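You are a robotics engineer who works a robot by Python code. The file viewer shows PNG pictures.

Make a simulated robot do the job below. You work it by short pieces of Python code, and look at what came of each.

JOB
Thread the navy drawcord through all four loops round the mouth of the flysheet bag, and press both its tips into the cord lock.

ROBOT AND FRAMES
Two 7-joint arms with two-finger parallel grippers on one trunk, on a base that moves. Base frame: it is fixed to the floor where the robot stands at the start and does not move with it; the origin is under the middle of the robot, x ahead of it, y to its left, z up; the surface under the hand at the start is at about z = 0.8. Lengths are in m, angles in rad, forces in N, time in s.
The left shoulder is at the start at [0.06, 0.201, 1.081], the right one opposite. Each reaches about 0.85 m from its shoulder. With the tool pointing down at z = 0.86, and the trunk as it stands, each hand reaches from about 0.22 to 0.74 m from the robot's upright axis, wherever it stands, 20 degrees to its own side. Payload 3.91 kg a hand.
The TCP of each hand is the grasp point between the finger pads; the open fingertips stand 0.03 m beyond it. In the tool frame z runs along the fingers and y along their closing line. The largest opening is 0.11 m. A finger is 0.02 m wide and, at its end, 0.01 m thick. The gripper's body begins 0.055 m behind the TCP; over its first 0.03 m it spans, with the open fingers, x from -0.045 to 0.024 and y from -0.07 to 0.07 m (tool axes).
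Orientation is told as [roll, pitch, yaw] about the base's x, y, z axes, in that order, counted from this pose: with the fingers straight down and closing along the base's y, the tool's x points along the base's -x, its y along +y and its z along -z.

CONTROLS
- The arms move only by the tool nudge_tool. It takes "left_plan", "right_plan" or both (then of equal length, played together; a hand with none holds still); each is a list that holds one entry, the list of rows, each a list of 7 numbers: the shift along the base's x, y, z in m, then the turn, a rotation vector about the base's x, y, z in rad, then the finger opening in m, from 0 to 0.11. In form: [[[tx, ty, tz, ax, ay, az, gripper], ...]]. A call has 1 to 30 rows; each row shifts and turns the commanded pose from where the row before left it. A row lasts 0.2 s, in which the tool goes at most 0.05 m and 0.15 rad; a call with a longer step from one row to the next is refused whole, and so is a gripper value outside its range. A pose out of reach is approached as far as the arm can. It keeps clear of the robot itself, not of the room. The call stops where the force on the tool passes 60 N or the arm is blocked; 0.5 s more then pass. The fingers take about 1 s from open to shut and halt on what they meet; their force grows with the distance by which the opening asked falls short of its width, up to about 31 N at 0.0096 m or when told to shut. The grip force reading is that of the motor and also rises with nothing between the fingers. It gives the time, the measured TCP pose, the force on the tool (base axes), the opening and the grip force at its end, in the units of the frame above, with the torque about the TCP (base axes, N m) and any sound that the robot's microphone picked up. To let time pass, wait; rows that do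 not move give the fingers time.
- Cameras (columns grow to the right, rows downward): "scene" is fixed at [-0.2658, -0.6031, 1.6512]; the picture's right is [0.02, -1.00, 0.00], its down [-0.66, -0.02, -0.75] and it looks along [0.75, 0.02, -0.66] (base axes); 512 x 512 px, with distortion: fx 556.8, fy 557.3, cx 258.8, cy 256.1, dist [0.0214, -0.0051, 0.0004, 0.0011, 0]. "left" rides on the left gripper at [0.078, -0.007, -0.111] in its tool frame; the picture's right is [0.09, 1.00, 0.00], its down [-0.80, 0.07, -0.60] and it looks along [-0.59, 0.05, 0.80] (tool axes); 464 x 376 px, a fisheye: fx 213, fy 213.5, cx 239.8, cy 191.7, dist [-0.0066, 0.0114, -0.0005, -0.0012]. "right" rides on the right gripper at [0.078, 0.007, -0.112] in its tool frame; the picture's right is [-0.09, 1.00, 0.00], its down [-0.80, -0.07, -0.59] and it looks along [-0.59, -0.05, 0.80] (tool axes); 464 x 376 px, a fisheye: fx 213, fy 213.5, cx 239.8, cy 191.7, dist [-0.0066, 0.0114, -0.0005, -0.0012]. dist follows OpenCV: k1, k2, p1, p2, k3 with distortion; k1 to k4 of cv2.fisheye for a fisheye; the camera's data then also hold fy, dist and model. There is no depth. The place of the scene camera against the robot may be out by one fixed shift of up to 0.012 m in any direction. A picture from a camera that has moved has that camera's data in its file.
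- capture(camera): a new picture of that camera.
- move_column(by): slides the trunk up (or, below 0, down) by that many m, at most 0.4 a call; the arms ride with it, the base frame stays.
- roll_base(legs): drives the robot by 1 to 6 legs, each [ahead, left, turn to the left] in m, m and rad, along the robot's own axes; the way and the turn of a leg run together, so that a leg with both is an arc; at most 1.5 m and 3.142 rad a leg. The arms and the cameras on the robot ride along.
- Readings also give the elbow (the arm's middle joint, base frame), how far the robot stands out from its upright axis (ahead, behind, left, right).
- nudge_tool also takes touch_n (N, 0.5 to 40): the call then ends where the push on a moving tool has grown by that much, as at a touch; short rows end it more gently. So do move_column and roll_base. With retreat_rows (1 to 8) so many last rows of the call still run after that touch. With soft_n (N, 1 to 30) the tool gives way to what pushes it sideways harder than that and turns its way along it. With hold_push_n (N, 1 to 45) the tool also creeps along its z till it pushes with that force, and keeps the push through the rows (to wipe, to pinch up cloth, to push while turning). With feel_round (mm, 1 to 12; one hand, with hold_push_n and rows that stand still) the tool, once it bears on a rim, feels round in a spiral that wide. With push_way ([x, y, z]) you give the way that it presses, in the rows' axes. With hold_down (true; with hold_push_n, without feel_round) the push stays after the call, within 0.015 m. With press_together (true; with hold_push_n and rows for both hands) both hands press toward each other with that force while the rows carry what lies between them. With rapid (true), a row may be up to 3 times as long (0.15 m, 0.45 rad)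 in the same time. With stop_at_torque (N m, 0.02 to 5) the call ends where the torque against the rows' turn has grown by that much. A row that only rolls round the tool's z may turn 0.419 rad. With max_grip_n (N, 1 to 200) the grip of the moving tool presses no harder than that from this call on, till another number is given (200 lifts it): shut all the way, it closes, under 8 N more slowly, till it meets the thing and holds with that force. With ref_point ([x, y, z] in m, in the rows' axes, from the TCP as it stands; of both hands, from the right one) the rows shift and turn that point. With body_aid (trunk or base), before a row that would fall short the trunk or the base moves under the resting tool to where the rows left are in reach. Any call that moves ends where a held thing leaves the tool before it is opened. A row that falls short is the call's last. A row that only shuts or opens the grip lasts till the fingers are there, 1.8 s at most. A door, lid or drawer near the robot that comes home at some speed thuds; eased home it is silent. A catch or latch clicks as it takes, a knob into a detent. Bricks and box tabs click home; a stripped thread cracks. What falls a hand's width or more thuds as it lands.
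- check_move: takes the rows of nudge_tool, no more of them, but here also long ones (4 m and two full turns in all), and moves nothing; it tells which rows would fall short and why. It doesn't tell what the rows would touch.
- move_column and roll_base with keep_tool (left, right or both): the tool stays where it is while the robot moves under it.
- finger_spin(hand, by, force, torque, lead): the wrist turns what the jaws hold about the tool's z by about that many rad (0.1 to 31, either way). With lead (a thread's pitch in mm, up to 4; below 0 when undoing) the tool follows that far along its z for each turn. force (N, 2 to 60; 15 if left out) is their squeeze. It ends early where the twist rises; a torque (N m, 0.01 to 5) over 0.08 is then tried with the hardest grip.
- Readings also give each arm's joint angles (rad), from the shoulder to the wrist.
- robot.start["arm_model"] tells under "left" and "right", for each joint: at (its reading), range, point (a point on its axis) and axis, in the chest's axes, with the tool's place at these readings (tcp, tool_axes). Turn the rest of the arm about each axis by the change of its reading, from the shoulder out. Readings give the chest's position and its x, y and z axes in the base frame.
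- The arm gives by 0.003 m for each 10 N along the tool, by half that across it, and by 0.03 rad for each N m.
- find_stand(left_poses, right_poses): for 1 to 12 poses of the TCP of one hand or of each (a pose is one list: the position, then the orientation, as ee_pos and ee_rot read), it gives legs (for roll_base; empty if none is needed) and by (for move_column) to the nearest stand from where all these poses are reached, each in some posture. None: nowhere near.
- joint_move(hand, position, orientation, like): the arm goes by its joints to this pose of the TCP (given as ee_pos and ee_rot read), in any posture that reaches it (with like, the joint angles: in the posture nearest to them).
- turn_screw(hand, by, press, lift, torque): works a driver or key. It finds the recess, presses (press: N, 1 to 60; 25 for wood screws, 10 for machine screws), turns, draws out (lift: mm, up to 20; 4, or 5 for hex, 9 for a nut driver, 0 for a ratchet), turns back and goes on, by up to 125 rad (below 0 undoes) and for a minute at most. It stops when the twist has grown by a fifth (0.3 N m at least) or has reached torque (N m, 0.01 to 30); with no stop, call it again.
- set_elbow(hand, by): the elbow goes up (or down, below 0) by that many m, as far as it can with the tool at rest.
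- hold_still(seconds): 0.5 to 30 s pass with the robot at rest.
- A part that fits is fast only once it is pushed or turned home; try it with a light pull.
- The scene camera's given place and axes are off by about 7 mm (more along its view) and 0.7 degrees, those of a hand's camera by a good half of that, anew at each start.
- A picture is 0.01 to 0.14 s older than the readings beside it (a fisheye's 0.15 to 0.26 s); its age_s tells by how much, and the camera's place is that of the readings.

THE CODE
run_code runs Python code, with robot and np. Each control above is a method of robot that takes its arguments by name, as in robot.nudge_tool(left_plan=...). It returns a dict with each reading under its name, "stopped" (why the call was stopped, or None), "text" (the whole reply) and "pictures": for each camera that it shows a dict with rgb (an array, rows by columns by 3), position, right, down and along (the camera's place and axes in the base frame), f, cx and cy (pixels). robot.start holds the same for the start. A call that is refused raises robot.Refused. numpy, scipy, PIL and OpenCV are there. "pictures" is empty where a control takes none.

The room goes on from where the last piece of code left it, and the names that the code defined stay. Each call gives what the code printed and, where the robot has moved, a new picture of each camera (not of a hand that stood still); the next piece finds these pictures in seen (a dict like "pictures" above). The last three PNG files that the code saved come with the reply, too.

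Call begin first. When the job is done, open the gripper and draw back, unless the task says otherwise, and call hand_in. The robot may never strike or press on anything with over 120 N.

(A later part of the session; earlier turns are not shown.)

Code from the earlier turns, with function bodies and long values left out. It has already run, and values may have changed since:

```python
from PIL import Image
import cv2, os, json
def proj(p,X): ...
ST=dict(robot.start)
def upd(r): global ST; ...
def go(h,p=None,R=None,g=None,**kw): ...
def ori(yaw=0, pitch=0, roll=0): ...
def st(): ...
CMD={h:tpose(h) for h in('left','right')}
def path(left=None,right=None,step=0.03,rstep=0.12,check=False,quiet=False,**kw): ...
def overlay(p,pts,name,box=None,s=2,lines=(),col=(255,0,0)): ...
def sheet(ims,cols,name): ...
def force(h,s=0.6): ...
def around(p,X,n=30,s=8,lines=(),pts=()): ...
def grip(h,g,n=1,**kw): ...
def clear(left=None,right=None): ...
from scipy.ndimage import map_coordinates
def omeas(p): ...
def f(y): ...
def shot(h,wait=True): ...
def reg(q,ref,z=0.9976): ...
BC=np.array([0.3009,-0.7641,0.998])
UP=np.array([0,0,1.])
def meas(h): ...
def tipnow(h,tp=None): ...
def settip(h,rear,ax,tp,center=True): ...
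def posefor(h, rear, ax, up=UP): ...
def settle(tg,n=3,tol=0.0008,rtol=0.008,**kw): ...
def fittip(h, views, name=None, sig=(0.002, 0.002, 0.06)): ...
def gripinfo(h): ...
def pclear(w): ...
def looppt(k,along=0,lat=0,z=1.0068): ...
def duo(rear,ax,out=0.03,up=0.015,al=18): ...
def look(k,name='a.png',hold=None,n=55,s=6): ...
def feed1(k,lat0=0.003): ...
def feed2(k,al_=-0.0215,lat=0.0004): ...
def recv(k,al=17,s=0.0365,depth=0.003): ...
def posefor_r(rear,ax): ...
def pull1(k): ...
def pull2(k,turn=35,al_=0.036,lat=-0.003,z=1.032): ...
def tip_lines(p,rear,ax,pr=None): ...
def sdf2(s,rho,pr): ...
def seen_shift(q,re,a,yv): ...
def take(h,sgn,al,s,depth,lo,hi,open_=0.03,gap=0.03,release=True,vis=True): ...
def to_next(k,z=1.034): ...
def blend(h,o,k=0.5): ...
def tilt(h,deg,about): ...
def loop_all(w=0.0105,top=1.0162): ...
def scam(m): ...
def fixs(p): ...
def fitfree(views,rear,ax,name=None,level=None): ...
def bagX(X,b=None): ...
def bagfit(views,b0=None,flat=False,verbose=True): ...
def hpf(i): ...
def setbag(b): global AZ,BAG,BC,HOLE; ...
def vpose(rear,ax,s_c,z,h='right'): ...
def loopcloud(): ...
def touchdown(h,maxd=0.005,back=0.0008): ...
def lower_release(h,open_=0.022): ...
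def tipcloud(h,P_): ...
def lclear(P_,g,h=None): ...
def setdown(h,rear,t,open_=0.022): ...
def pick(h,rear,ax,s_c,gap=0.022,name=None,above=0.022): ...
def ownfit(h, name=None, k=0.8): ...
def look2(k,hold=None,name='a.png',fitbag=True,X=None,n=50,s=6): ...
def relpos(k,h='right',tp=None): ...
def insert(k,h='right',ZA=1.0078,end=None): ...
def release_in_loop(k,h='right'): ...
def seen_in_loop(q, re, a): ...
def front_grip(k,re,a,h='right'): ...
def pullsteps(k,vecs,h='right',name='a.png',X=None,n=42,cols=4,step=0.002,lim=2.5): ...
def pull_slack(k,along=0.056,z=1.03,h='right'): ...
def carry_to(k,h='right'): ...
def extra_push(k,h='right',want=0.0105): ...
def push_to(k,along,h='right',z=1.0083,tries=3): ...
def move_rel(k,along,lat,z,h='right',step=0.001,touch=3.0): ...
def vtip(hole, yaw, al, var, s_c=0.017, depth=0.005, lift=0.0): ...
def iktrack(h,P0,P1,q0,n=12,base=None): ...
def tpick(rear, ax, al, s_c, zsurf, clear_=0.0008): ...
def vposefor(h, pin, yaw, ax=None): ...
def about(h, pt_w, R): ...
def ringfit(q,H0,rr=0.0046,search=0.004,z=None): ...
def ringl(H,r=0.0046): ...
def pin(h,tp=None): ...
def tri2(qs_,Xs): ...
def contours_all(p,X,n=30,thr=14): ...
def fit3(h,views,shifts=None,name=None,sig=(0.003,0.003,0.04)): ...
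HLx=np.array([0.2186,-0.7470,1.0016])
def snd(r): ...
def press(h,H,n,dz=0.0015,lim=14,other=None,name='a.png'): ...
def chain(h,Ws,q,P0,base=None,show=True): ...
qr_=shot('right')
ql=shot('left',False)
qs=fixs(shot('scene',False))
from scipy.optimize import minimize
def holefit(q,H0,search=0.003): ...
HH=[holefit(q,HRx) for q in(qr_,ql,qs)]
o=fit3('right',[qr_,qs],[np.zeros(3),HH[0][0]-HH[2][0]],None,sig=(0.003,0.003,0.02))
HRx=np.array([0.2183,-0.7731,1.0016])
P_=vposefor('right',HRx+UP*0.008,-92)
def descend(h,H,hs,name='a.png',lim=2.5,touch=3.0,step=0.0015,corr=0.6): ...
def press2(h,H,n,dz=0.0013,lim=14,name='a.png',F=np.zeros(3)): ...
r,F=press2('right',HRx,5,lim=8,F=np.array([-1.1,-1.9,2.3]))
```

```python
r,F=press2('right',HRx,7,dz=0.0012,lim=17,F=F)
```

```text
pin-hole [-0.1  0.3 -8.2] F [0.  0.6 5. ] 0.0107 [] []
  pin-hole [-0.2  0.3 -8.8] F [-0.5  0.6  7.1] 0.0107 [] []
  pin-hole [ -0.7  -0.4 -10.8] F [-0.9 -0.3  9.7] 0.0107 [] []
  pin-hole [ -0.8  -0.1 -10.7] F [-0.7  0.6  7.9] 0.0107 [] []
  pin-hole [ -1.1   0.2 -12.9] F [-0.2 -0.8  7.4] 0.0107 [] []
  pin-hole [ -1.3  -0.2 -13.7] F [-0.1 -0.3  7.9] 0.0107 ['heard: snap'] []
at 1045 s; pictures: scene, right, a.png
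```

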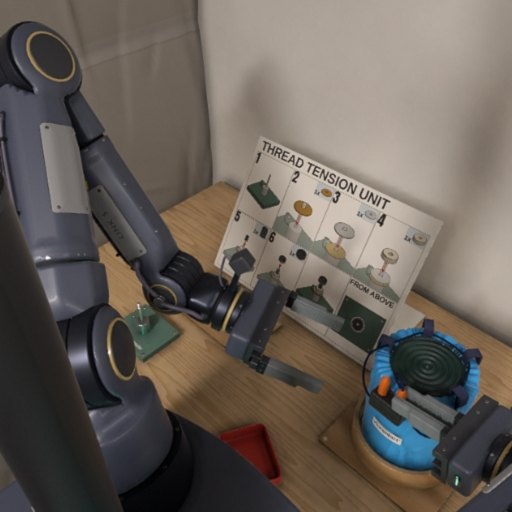

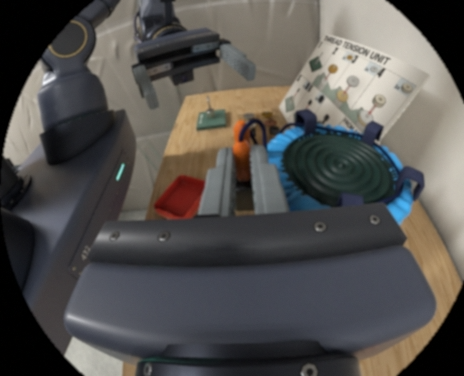

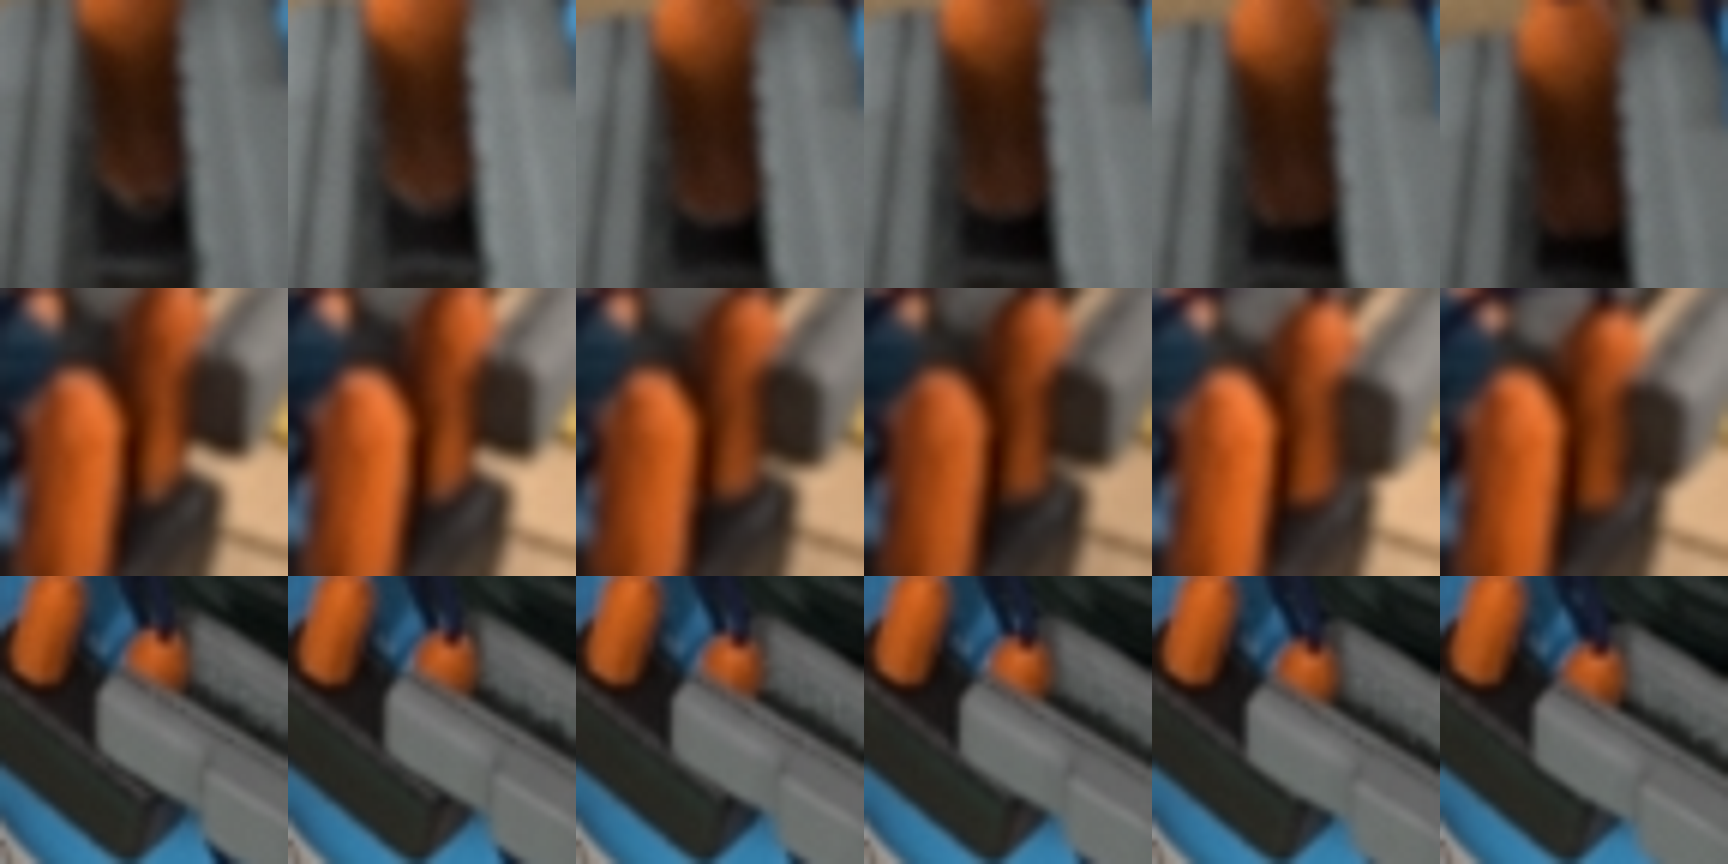

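```python
def cenB(q):
    m=omeas(q);u,v=proj(q,HLx+UP*0.017).round().astype(int);c=np.clip(m[v-15:v+15,u-9:u+8]-20,0,None);yy,xx=np.mgrid[:c.shape[0],:c.shape[1]];return np.array([(c*xx).sum(),(c*yy).sum()])/c.sum()
c0=cenB(fixs(shot('scene',False)));ims=[];n=0
for i in range(8):
    r=go('right',CMD['right'][0]+UP*0.001,step=0.0008,quiet=True);n+=1;F=force('right',0.8);qs=fixs(shot('scene',False));d=cenB(qs)-c0
    print('  pin-hole',((pin('right')-HRx)*1000).round(1),'F',F.round(1),'tip B moved px',d.round(2),snd(r),snd(ST));ims.append(around(shot('left',False),HRx+UP*0.01,22,6))
    if F[2]<-4.5 or np.linalg.norm(d)>0.4 or snd(r): break
sheet(ims,len(ims),'a.png')
```

```text
pin-hole [ -1.4   0.1 -13.7] F [ 1.8 -0.5  4.9] tip B moved px [-0.02  0.05] [] []
  pin-hole [ -1.4   0.2 -13.7] F [0.4 0.1 5. ] tip B moved px [-0.01 -0.01] [] []
  pin-hole [ -0.9  -0.6 -14. ] F [-2.3 -1.4 -1.3] tip B moved px [-0.04 -0.02] [] []
  pin-hole [ -0.7   0.5 -13.2] F [ 1.4 -0.9 -6.7] tip B moved px [-0.11 -0.42] [] []
at 1050 s; pictures: scene, a.png
```

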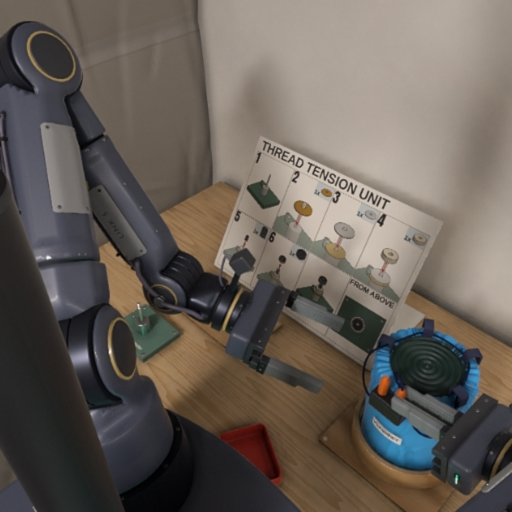

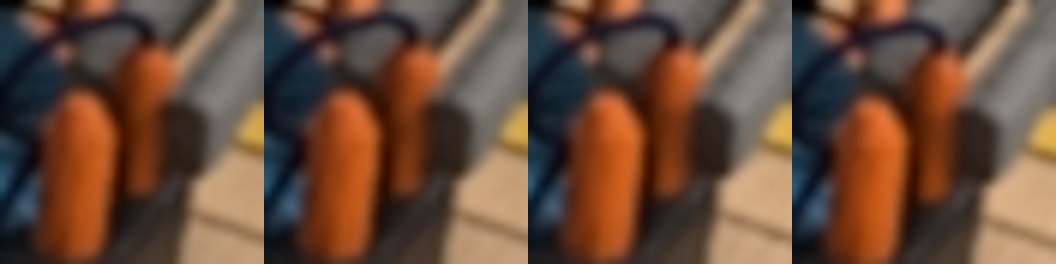

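```python
r=go('right',CMD['right'][0]-UP*0.0022,step=0.0008,quiet=True);F=force('right',0.8);print(((pin('right')-HRx)*1000).round(1),F.round(1),snd(r),(cenB(fixs(shot('scene',False)))-c0).round(2))
r=grip('right',0.02,3);print(force('right').round(1),snd(r))
zt=CMD['right'][1][:,2];ims=[]
for d in(0.012,0.02,0.035):
    r=go('right',CMD['right'][0]-zt*d+UP*d*0.2,step=0.003,touch_n=3,quiet=True);print(force('right').round(1),snd(r))
    ims+=[around(shot('right',False),HRx+UP*0.015,45,5),around(fixs(shot('scene',False)),HRx+UP*0.015,45,5)]
    if r['stopped']: break
sheet(ims[::2]+ims[1::2],len(ims)//2,'a.png')
```

```text
[ -0.7   0.9 -13.2] [ 2.2 -0.6  2.2] [] [-0.5  -0.35]
right gap 0.0198 grip 0.1 F [-0.4319 -0.2711  0.5   ] None
[ 0.4  0.4 -0.4] []
[ 0.6 -0.1  0.3] []
[-0.3  0.7 -0.9] []
[ 0.5 -0.4  0.4] []
at 1061 s; pictures: scene, right, a.png
```

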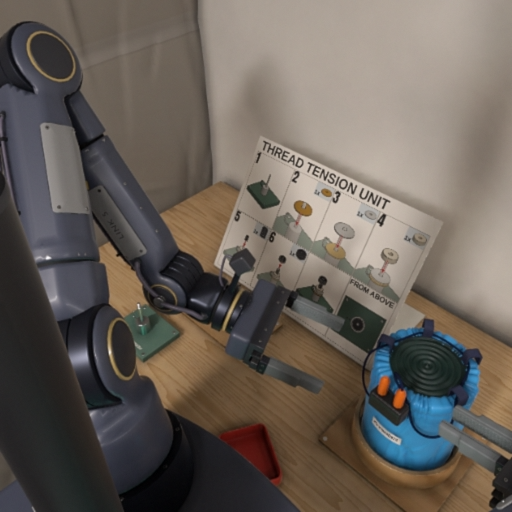

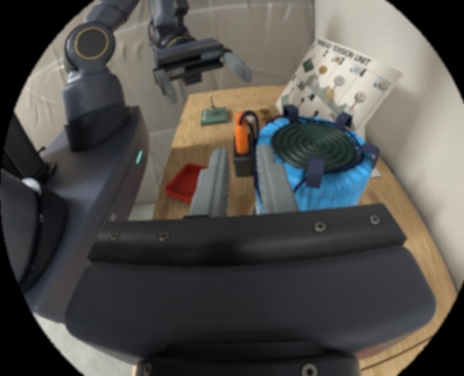

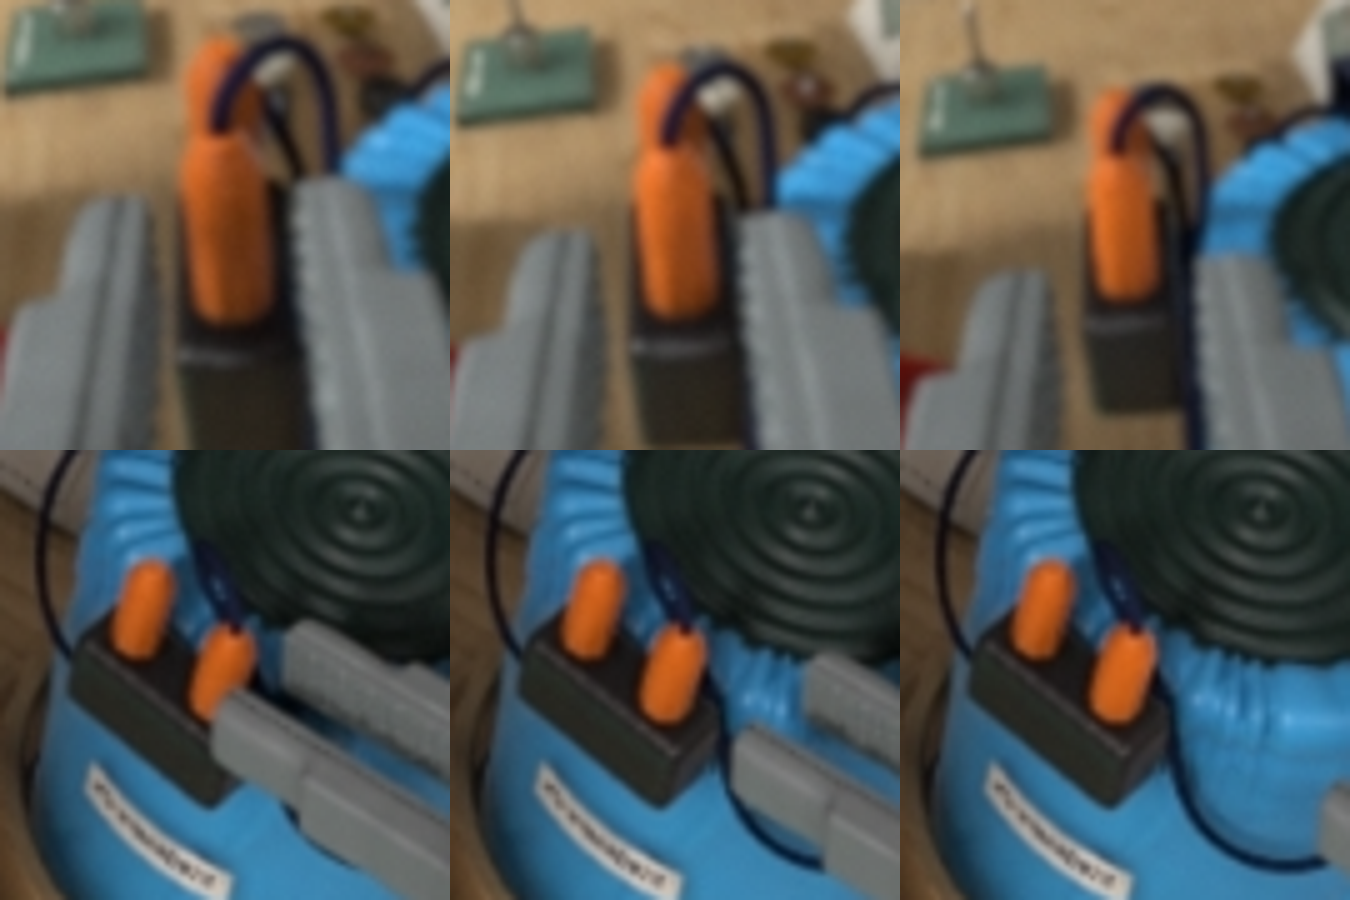

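```python
r=go('right',CMD['right'][0]+np.array([0,-0.04,0.04]),step=0.008,touch_n=4,quiet=True);grip('right',0.1,2)
w=(np.array([0.285,-0.80,1.075]),ori(-90,35))
WA=[(np.array([0.25,-0.87,1.11]),ori(-90,50),None),(*w,None)]
print(clear(right=WA),[lclear(x[:2],0.1) for x in WA],[pclear(x) for x in WA]);r=path(right=WA,check=True)
if 'every row' in r['text']: r=path(right=WA,step=0.008,rstep=0.06,touch_n=5,quiet=True)
qr_=shot('right');ql=shot('left',False)
around(qr_,BC-[0.015,0,0],85,6).save('a.png');around(ql,BC-[0.03,0,0.01],75,7).save('b.png');st()
```

```text
right gap 0.1 grip 0.1 F [-0.2827  0.0077  0.2   ] None
[np.float64(0.147), np.float64(0.107)] [np.float64(0.0707), np.float64(0.0282)] [np.float64(0.287), np.float64(0.206)]
every row is in reach
left [ 0.1754 -0.653   1.0543] [ -0.5  75.3 114.5] F [-0.6, -0.3, -0.2] gap 0.0999 0.0 q [0.798, 0.586, 0.52, 2.566, 1.712, 0.719, -0.164]
right [ 0.287  -0.7985  1.0724] [ -0.2  35.  -89.9] F [0.5, -0.4, -0.4] gap 0.1 0.0 q [-0.545, 0.517, -0.557, 1.878, 0.677, 0.927, 1.169]
base [-0.1486 -0.7229 -0.001 ] t 1072.6 trunk [-0.589, 0.001]
at 1073 s; pictures: scene, right, a.png, b.png
```

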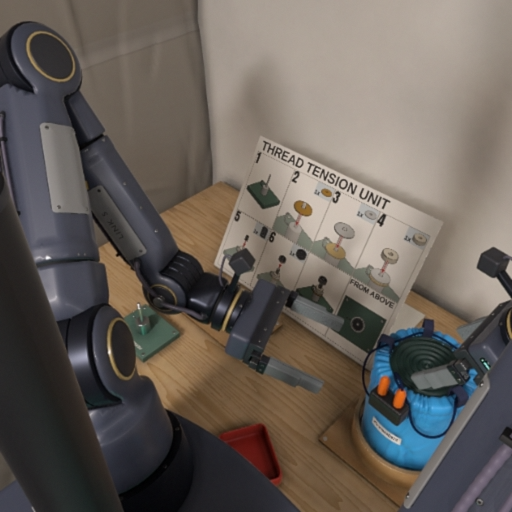

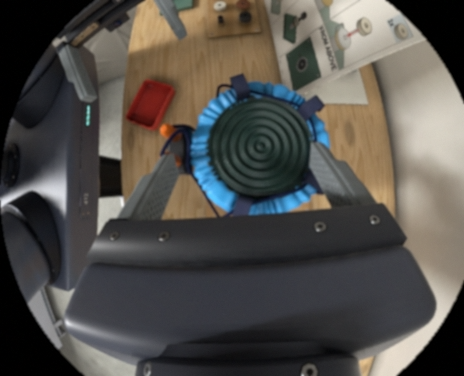

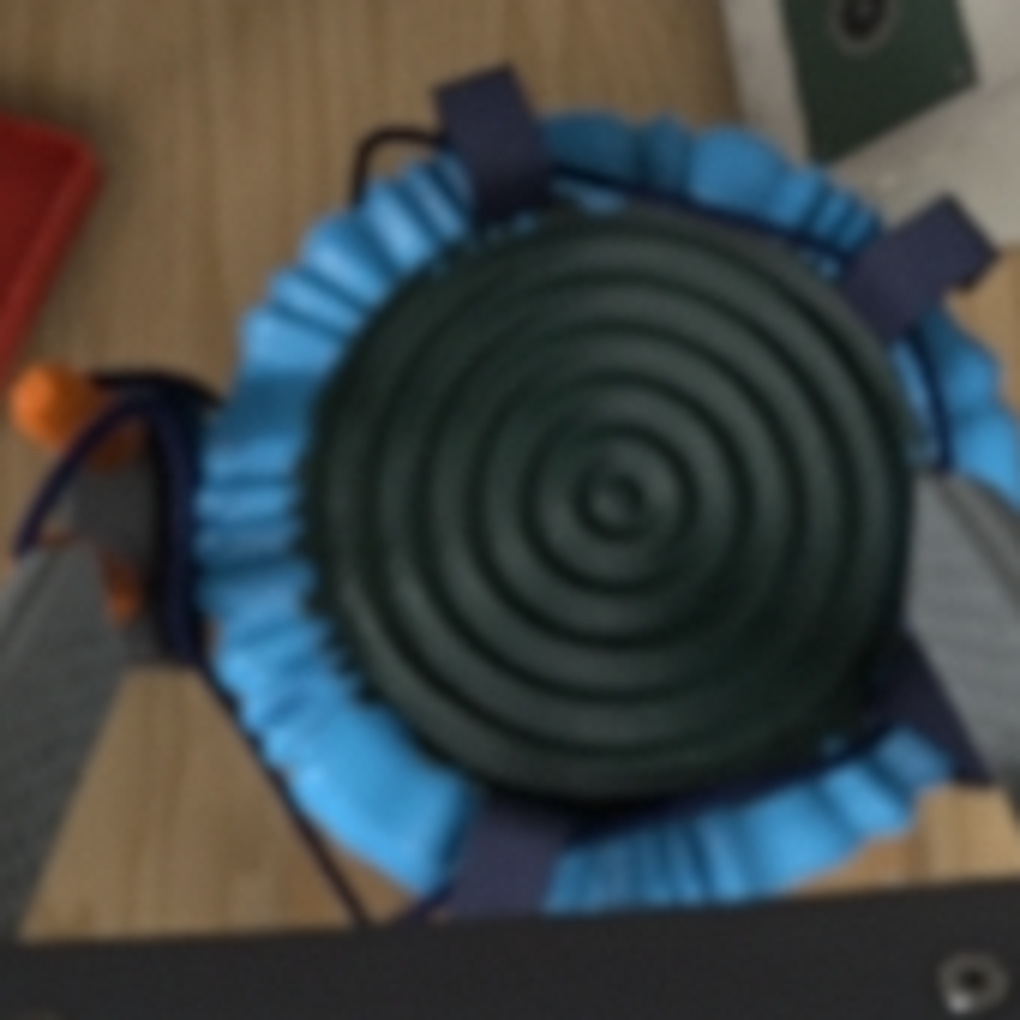

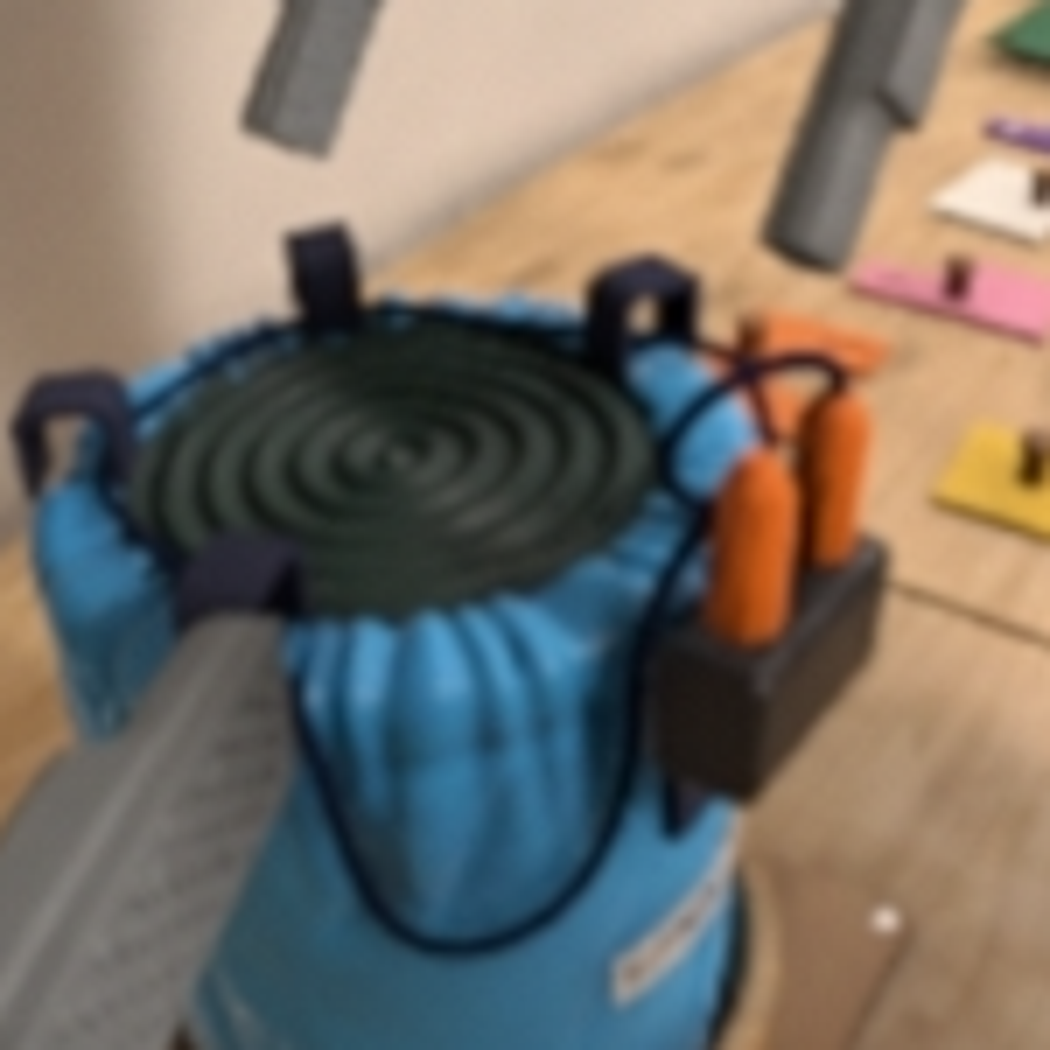

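```python
WR=[(np.array([0.27,-0.87,1.14]),ori(-85,35),None),(np.array([0.23,-1.02,1.16]),ori(-70,25),None)]
WL=[(np.array([0.20,-0.60,1.10]),ori(100,65),None),(np.array([0.22,-0.48,1.16]),ori(80,40),None)]
r=path(left=WL,right=WR,check=True);print([pclear(x) for x in WL])
if 'every row' in r['text']: r=path(left=WL,right=WR,step=0.012,rstep=0.07,quiet=True)
r=upd(robot.hold_still(seconds=4));print(snd(r));st()
qs=fixs(shot('scene',False));overlay(qs,[],'a.png',(345,300,505,480),6)
q0=robot.start['pictures']['scene'];sheet([Image.fromarray(np.asarray(q['rgb']).astype(np.uint8)).resize((820,820),Image.BICUBIC) for q in(q0,qs)],2,'b.png')
```

```text
every row is in reach
[np.float64(0.243), np.float64(0.251)]
[]
left [ 0.2221 -0.4791  1.1544] [-0.3 40.4 80. ] F [-0.1, 0.1, 0.1] gap 0.0999 0.0 q [0.637, 0.175, 0.363, 1.792, 0.246, 1.395, 1.079]
right [ 0.2311 -1.0206  1.1575] [ -0.2  24.9 -70. ] F [-0.6, 0.2, 0.5] gap 0.1 0.0 q [-0.37, 0.232, -0.764, 1.669, 0.159, 1.464, 0.822]
base [-0.1486 -0.7229 -0.001 ] t 1081.7 trunk [-0.589, 0.001]
at 1082 s; pictures: scene, right, left, a.png, b.png
```

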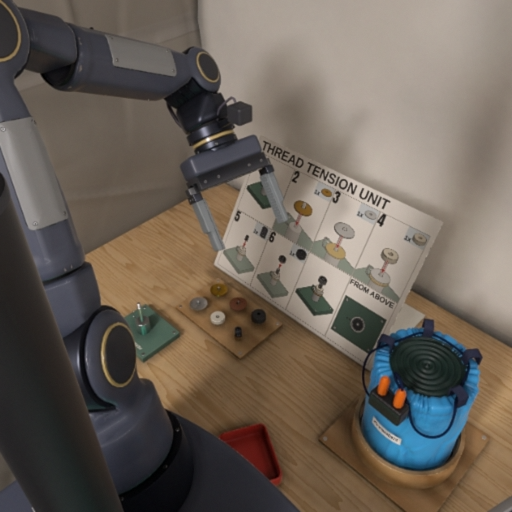

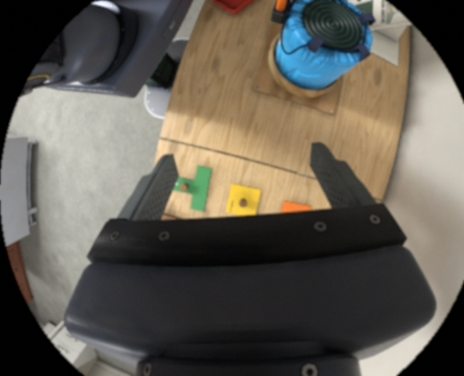

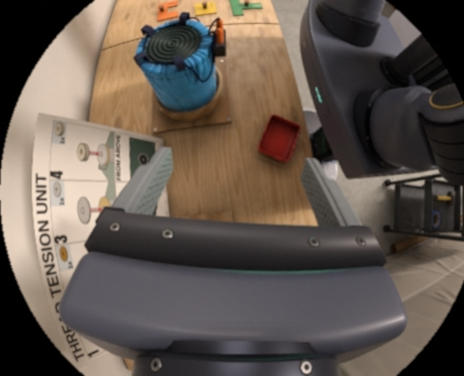

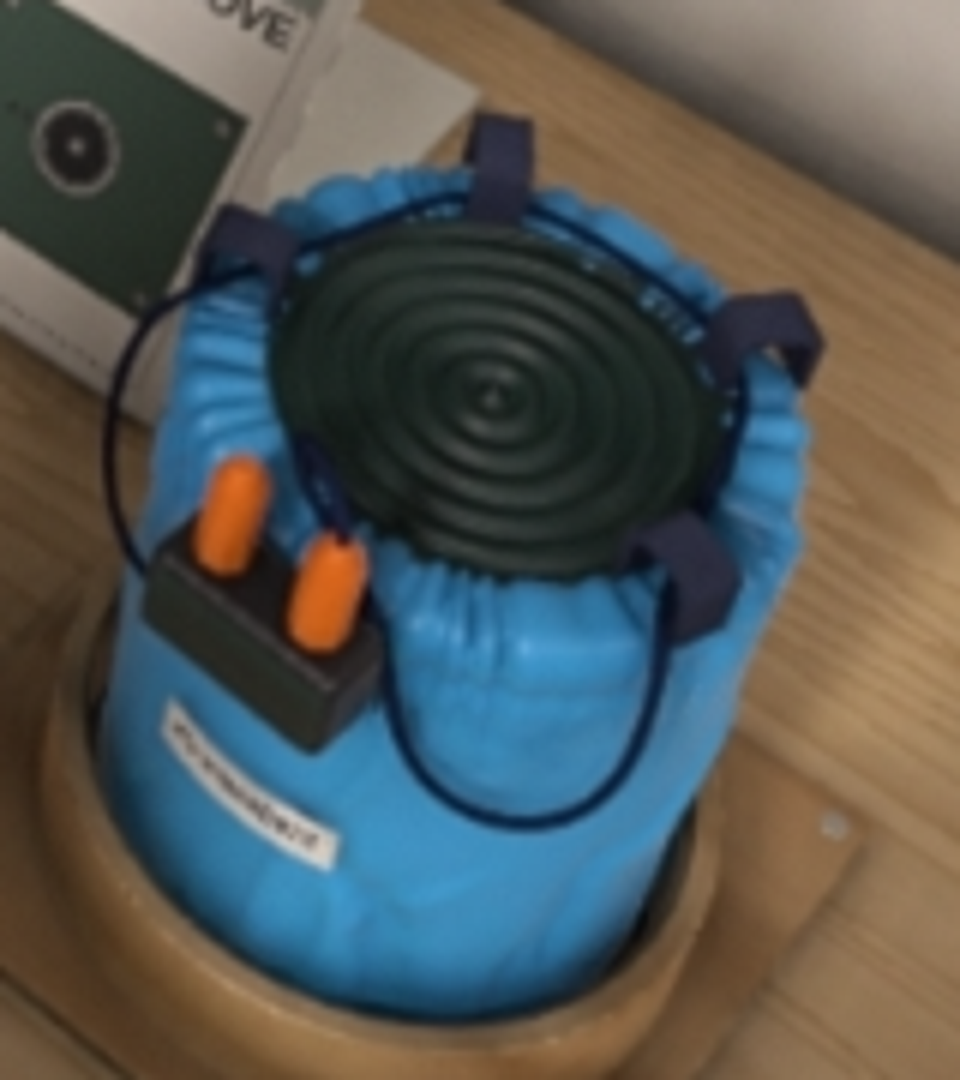

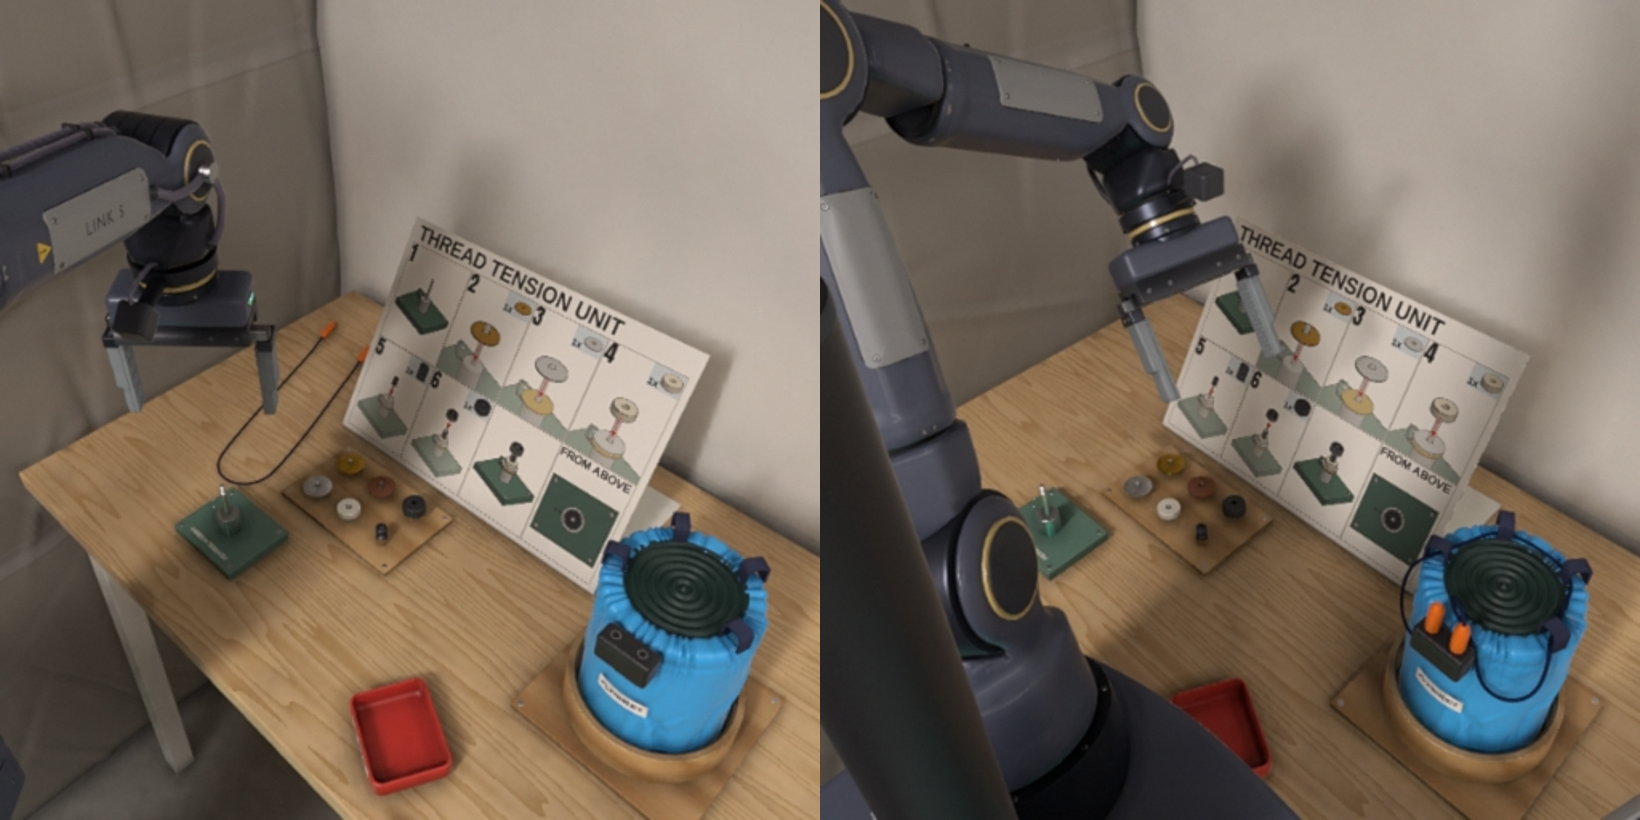

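Request:
hand_in()

```text
Handed in.
```

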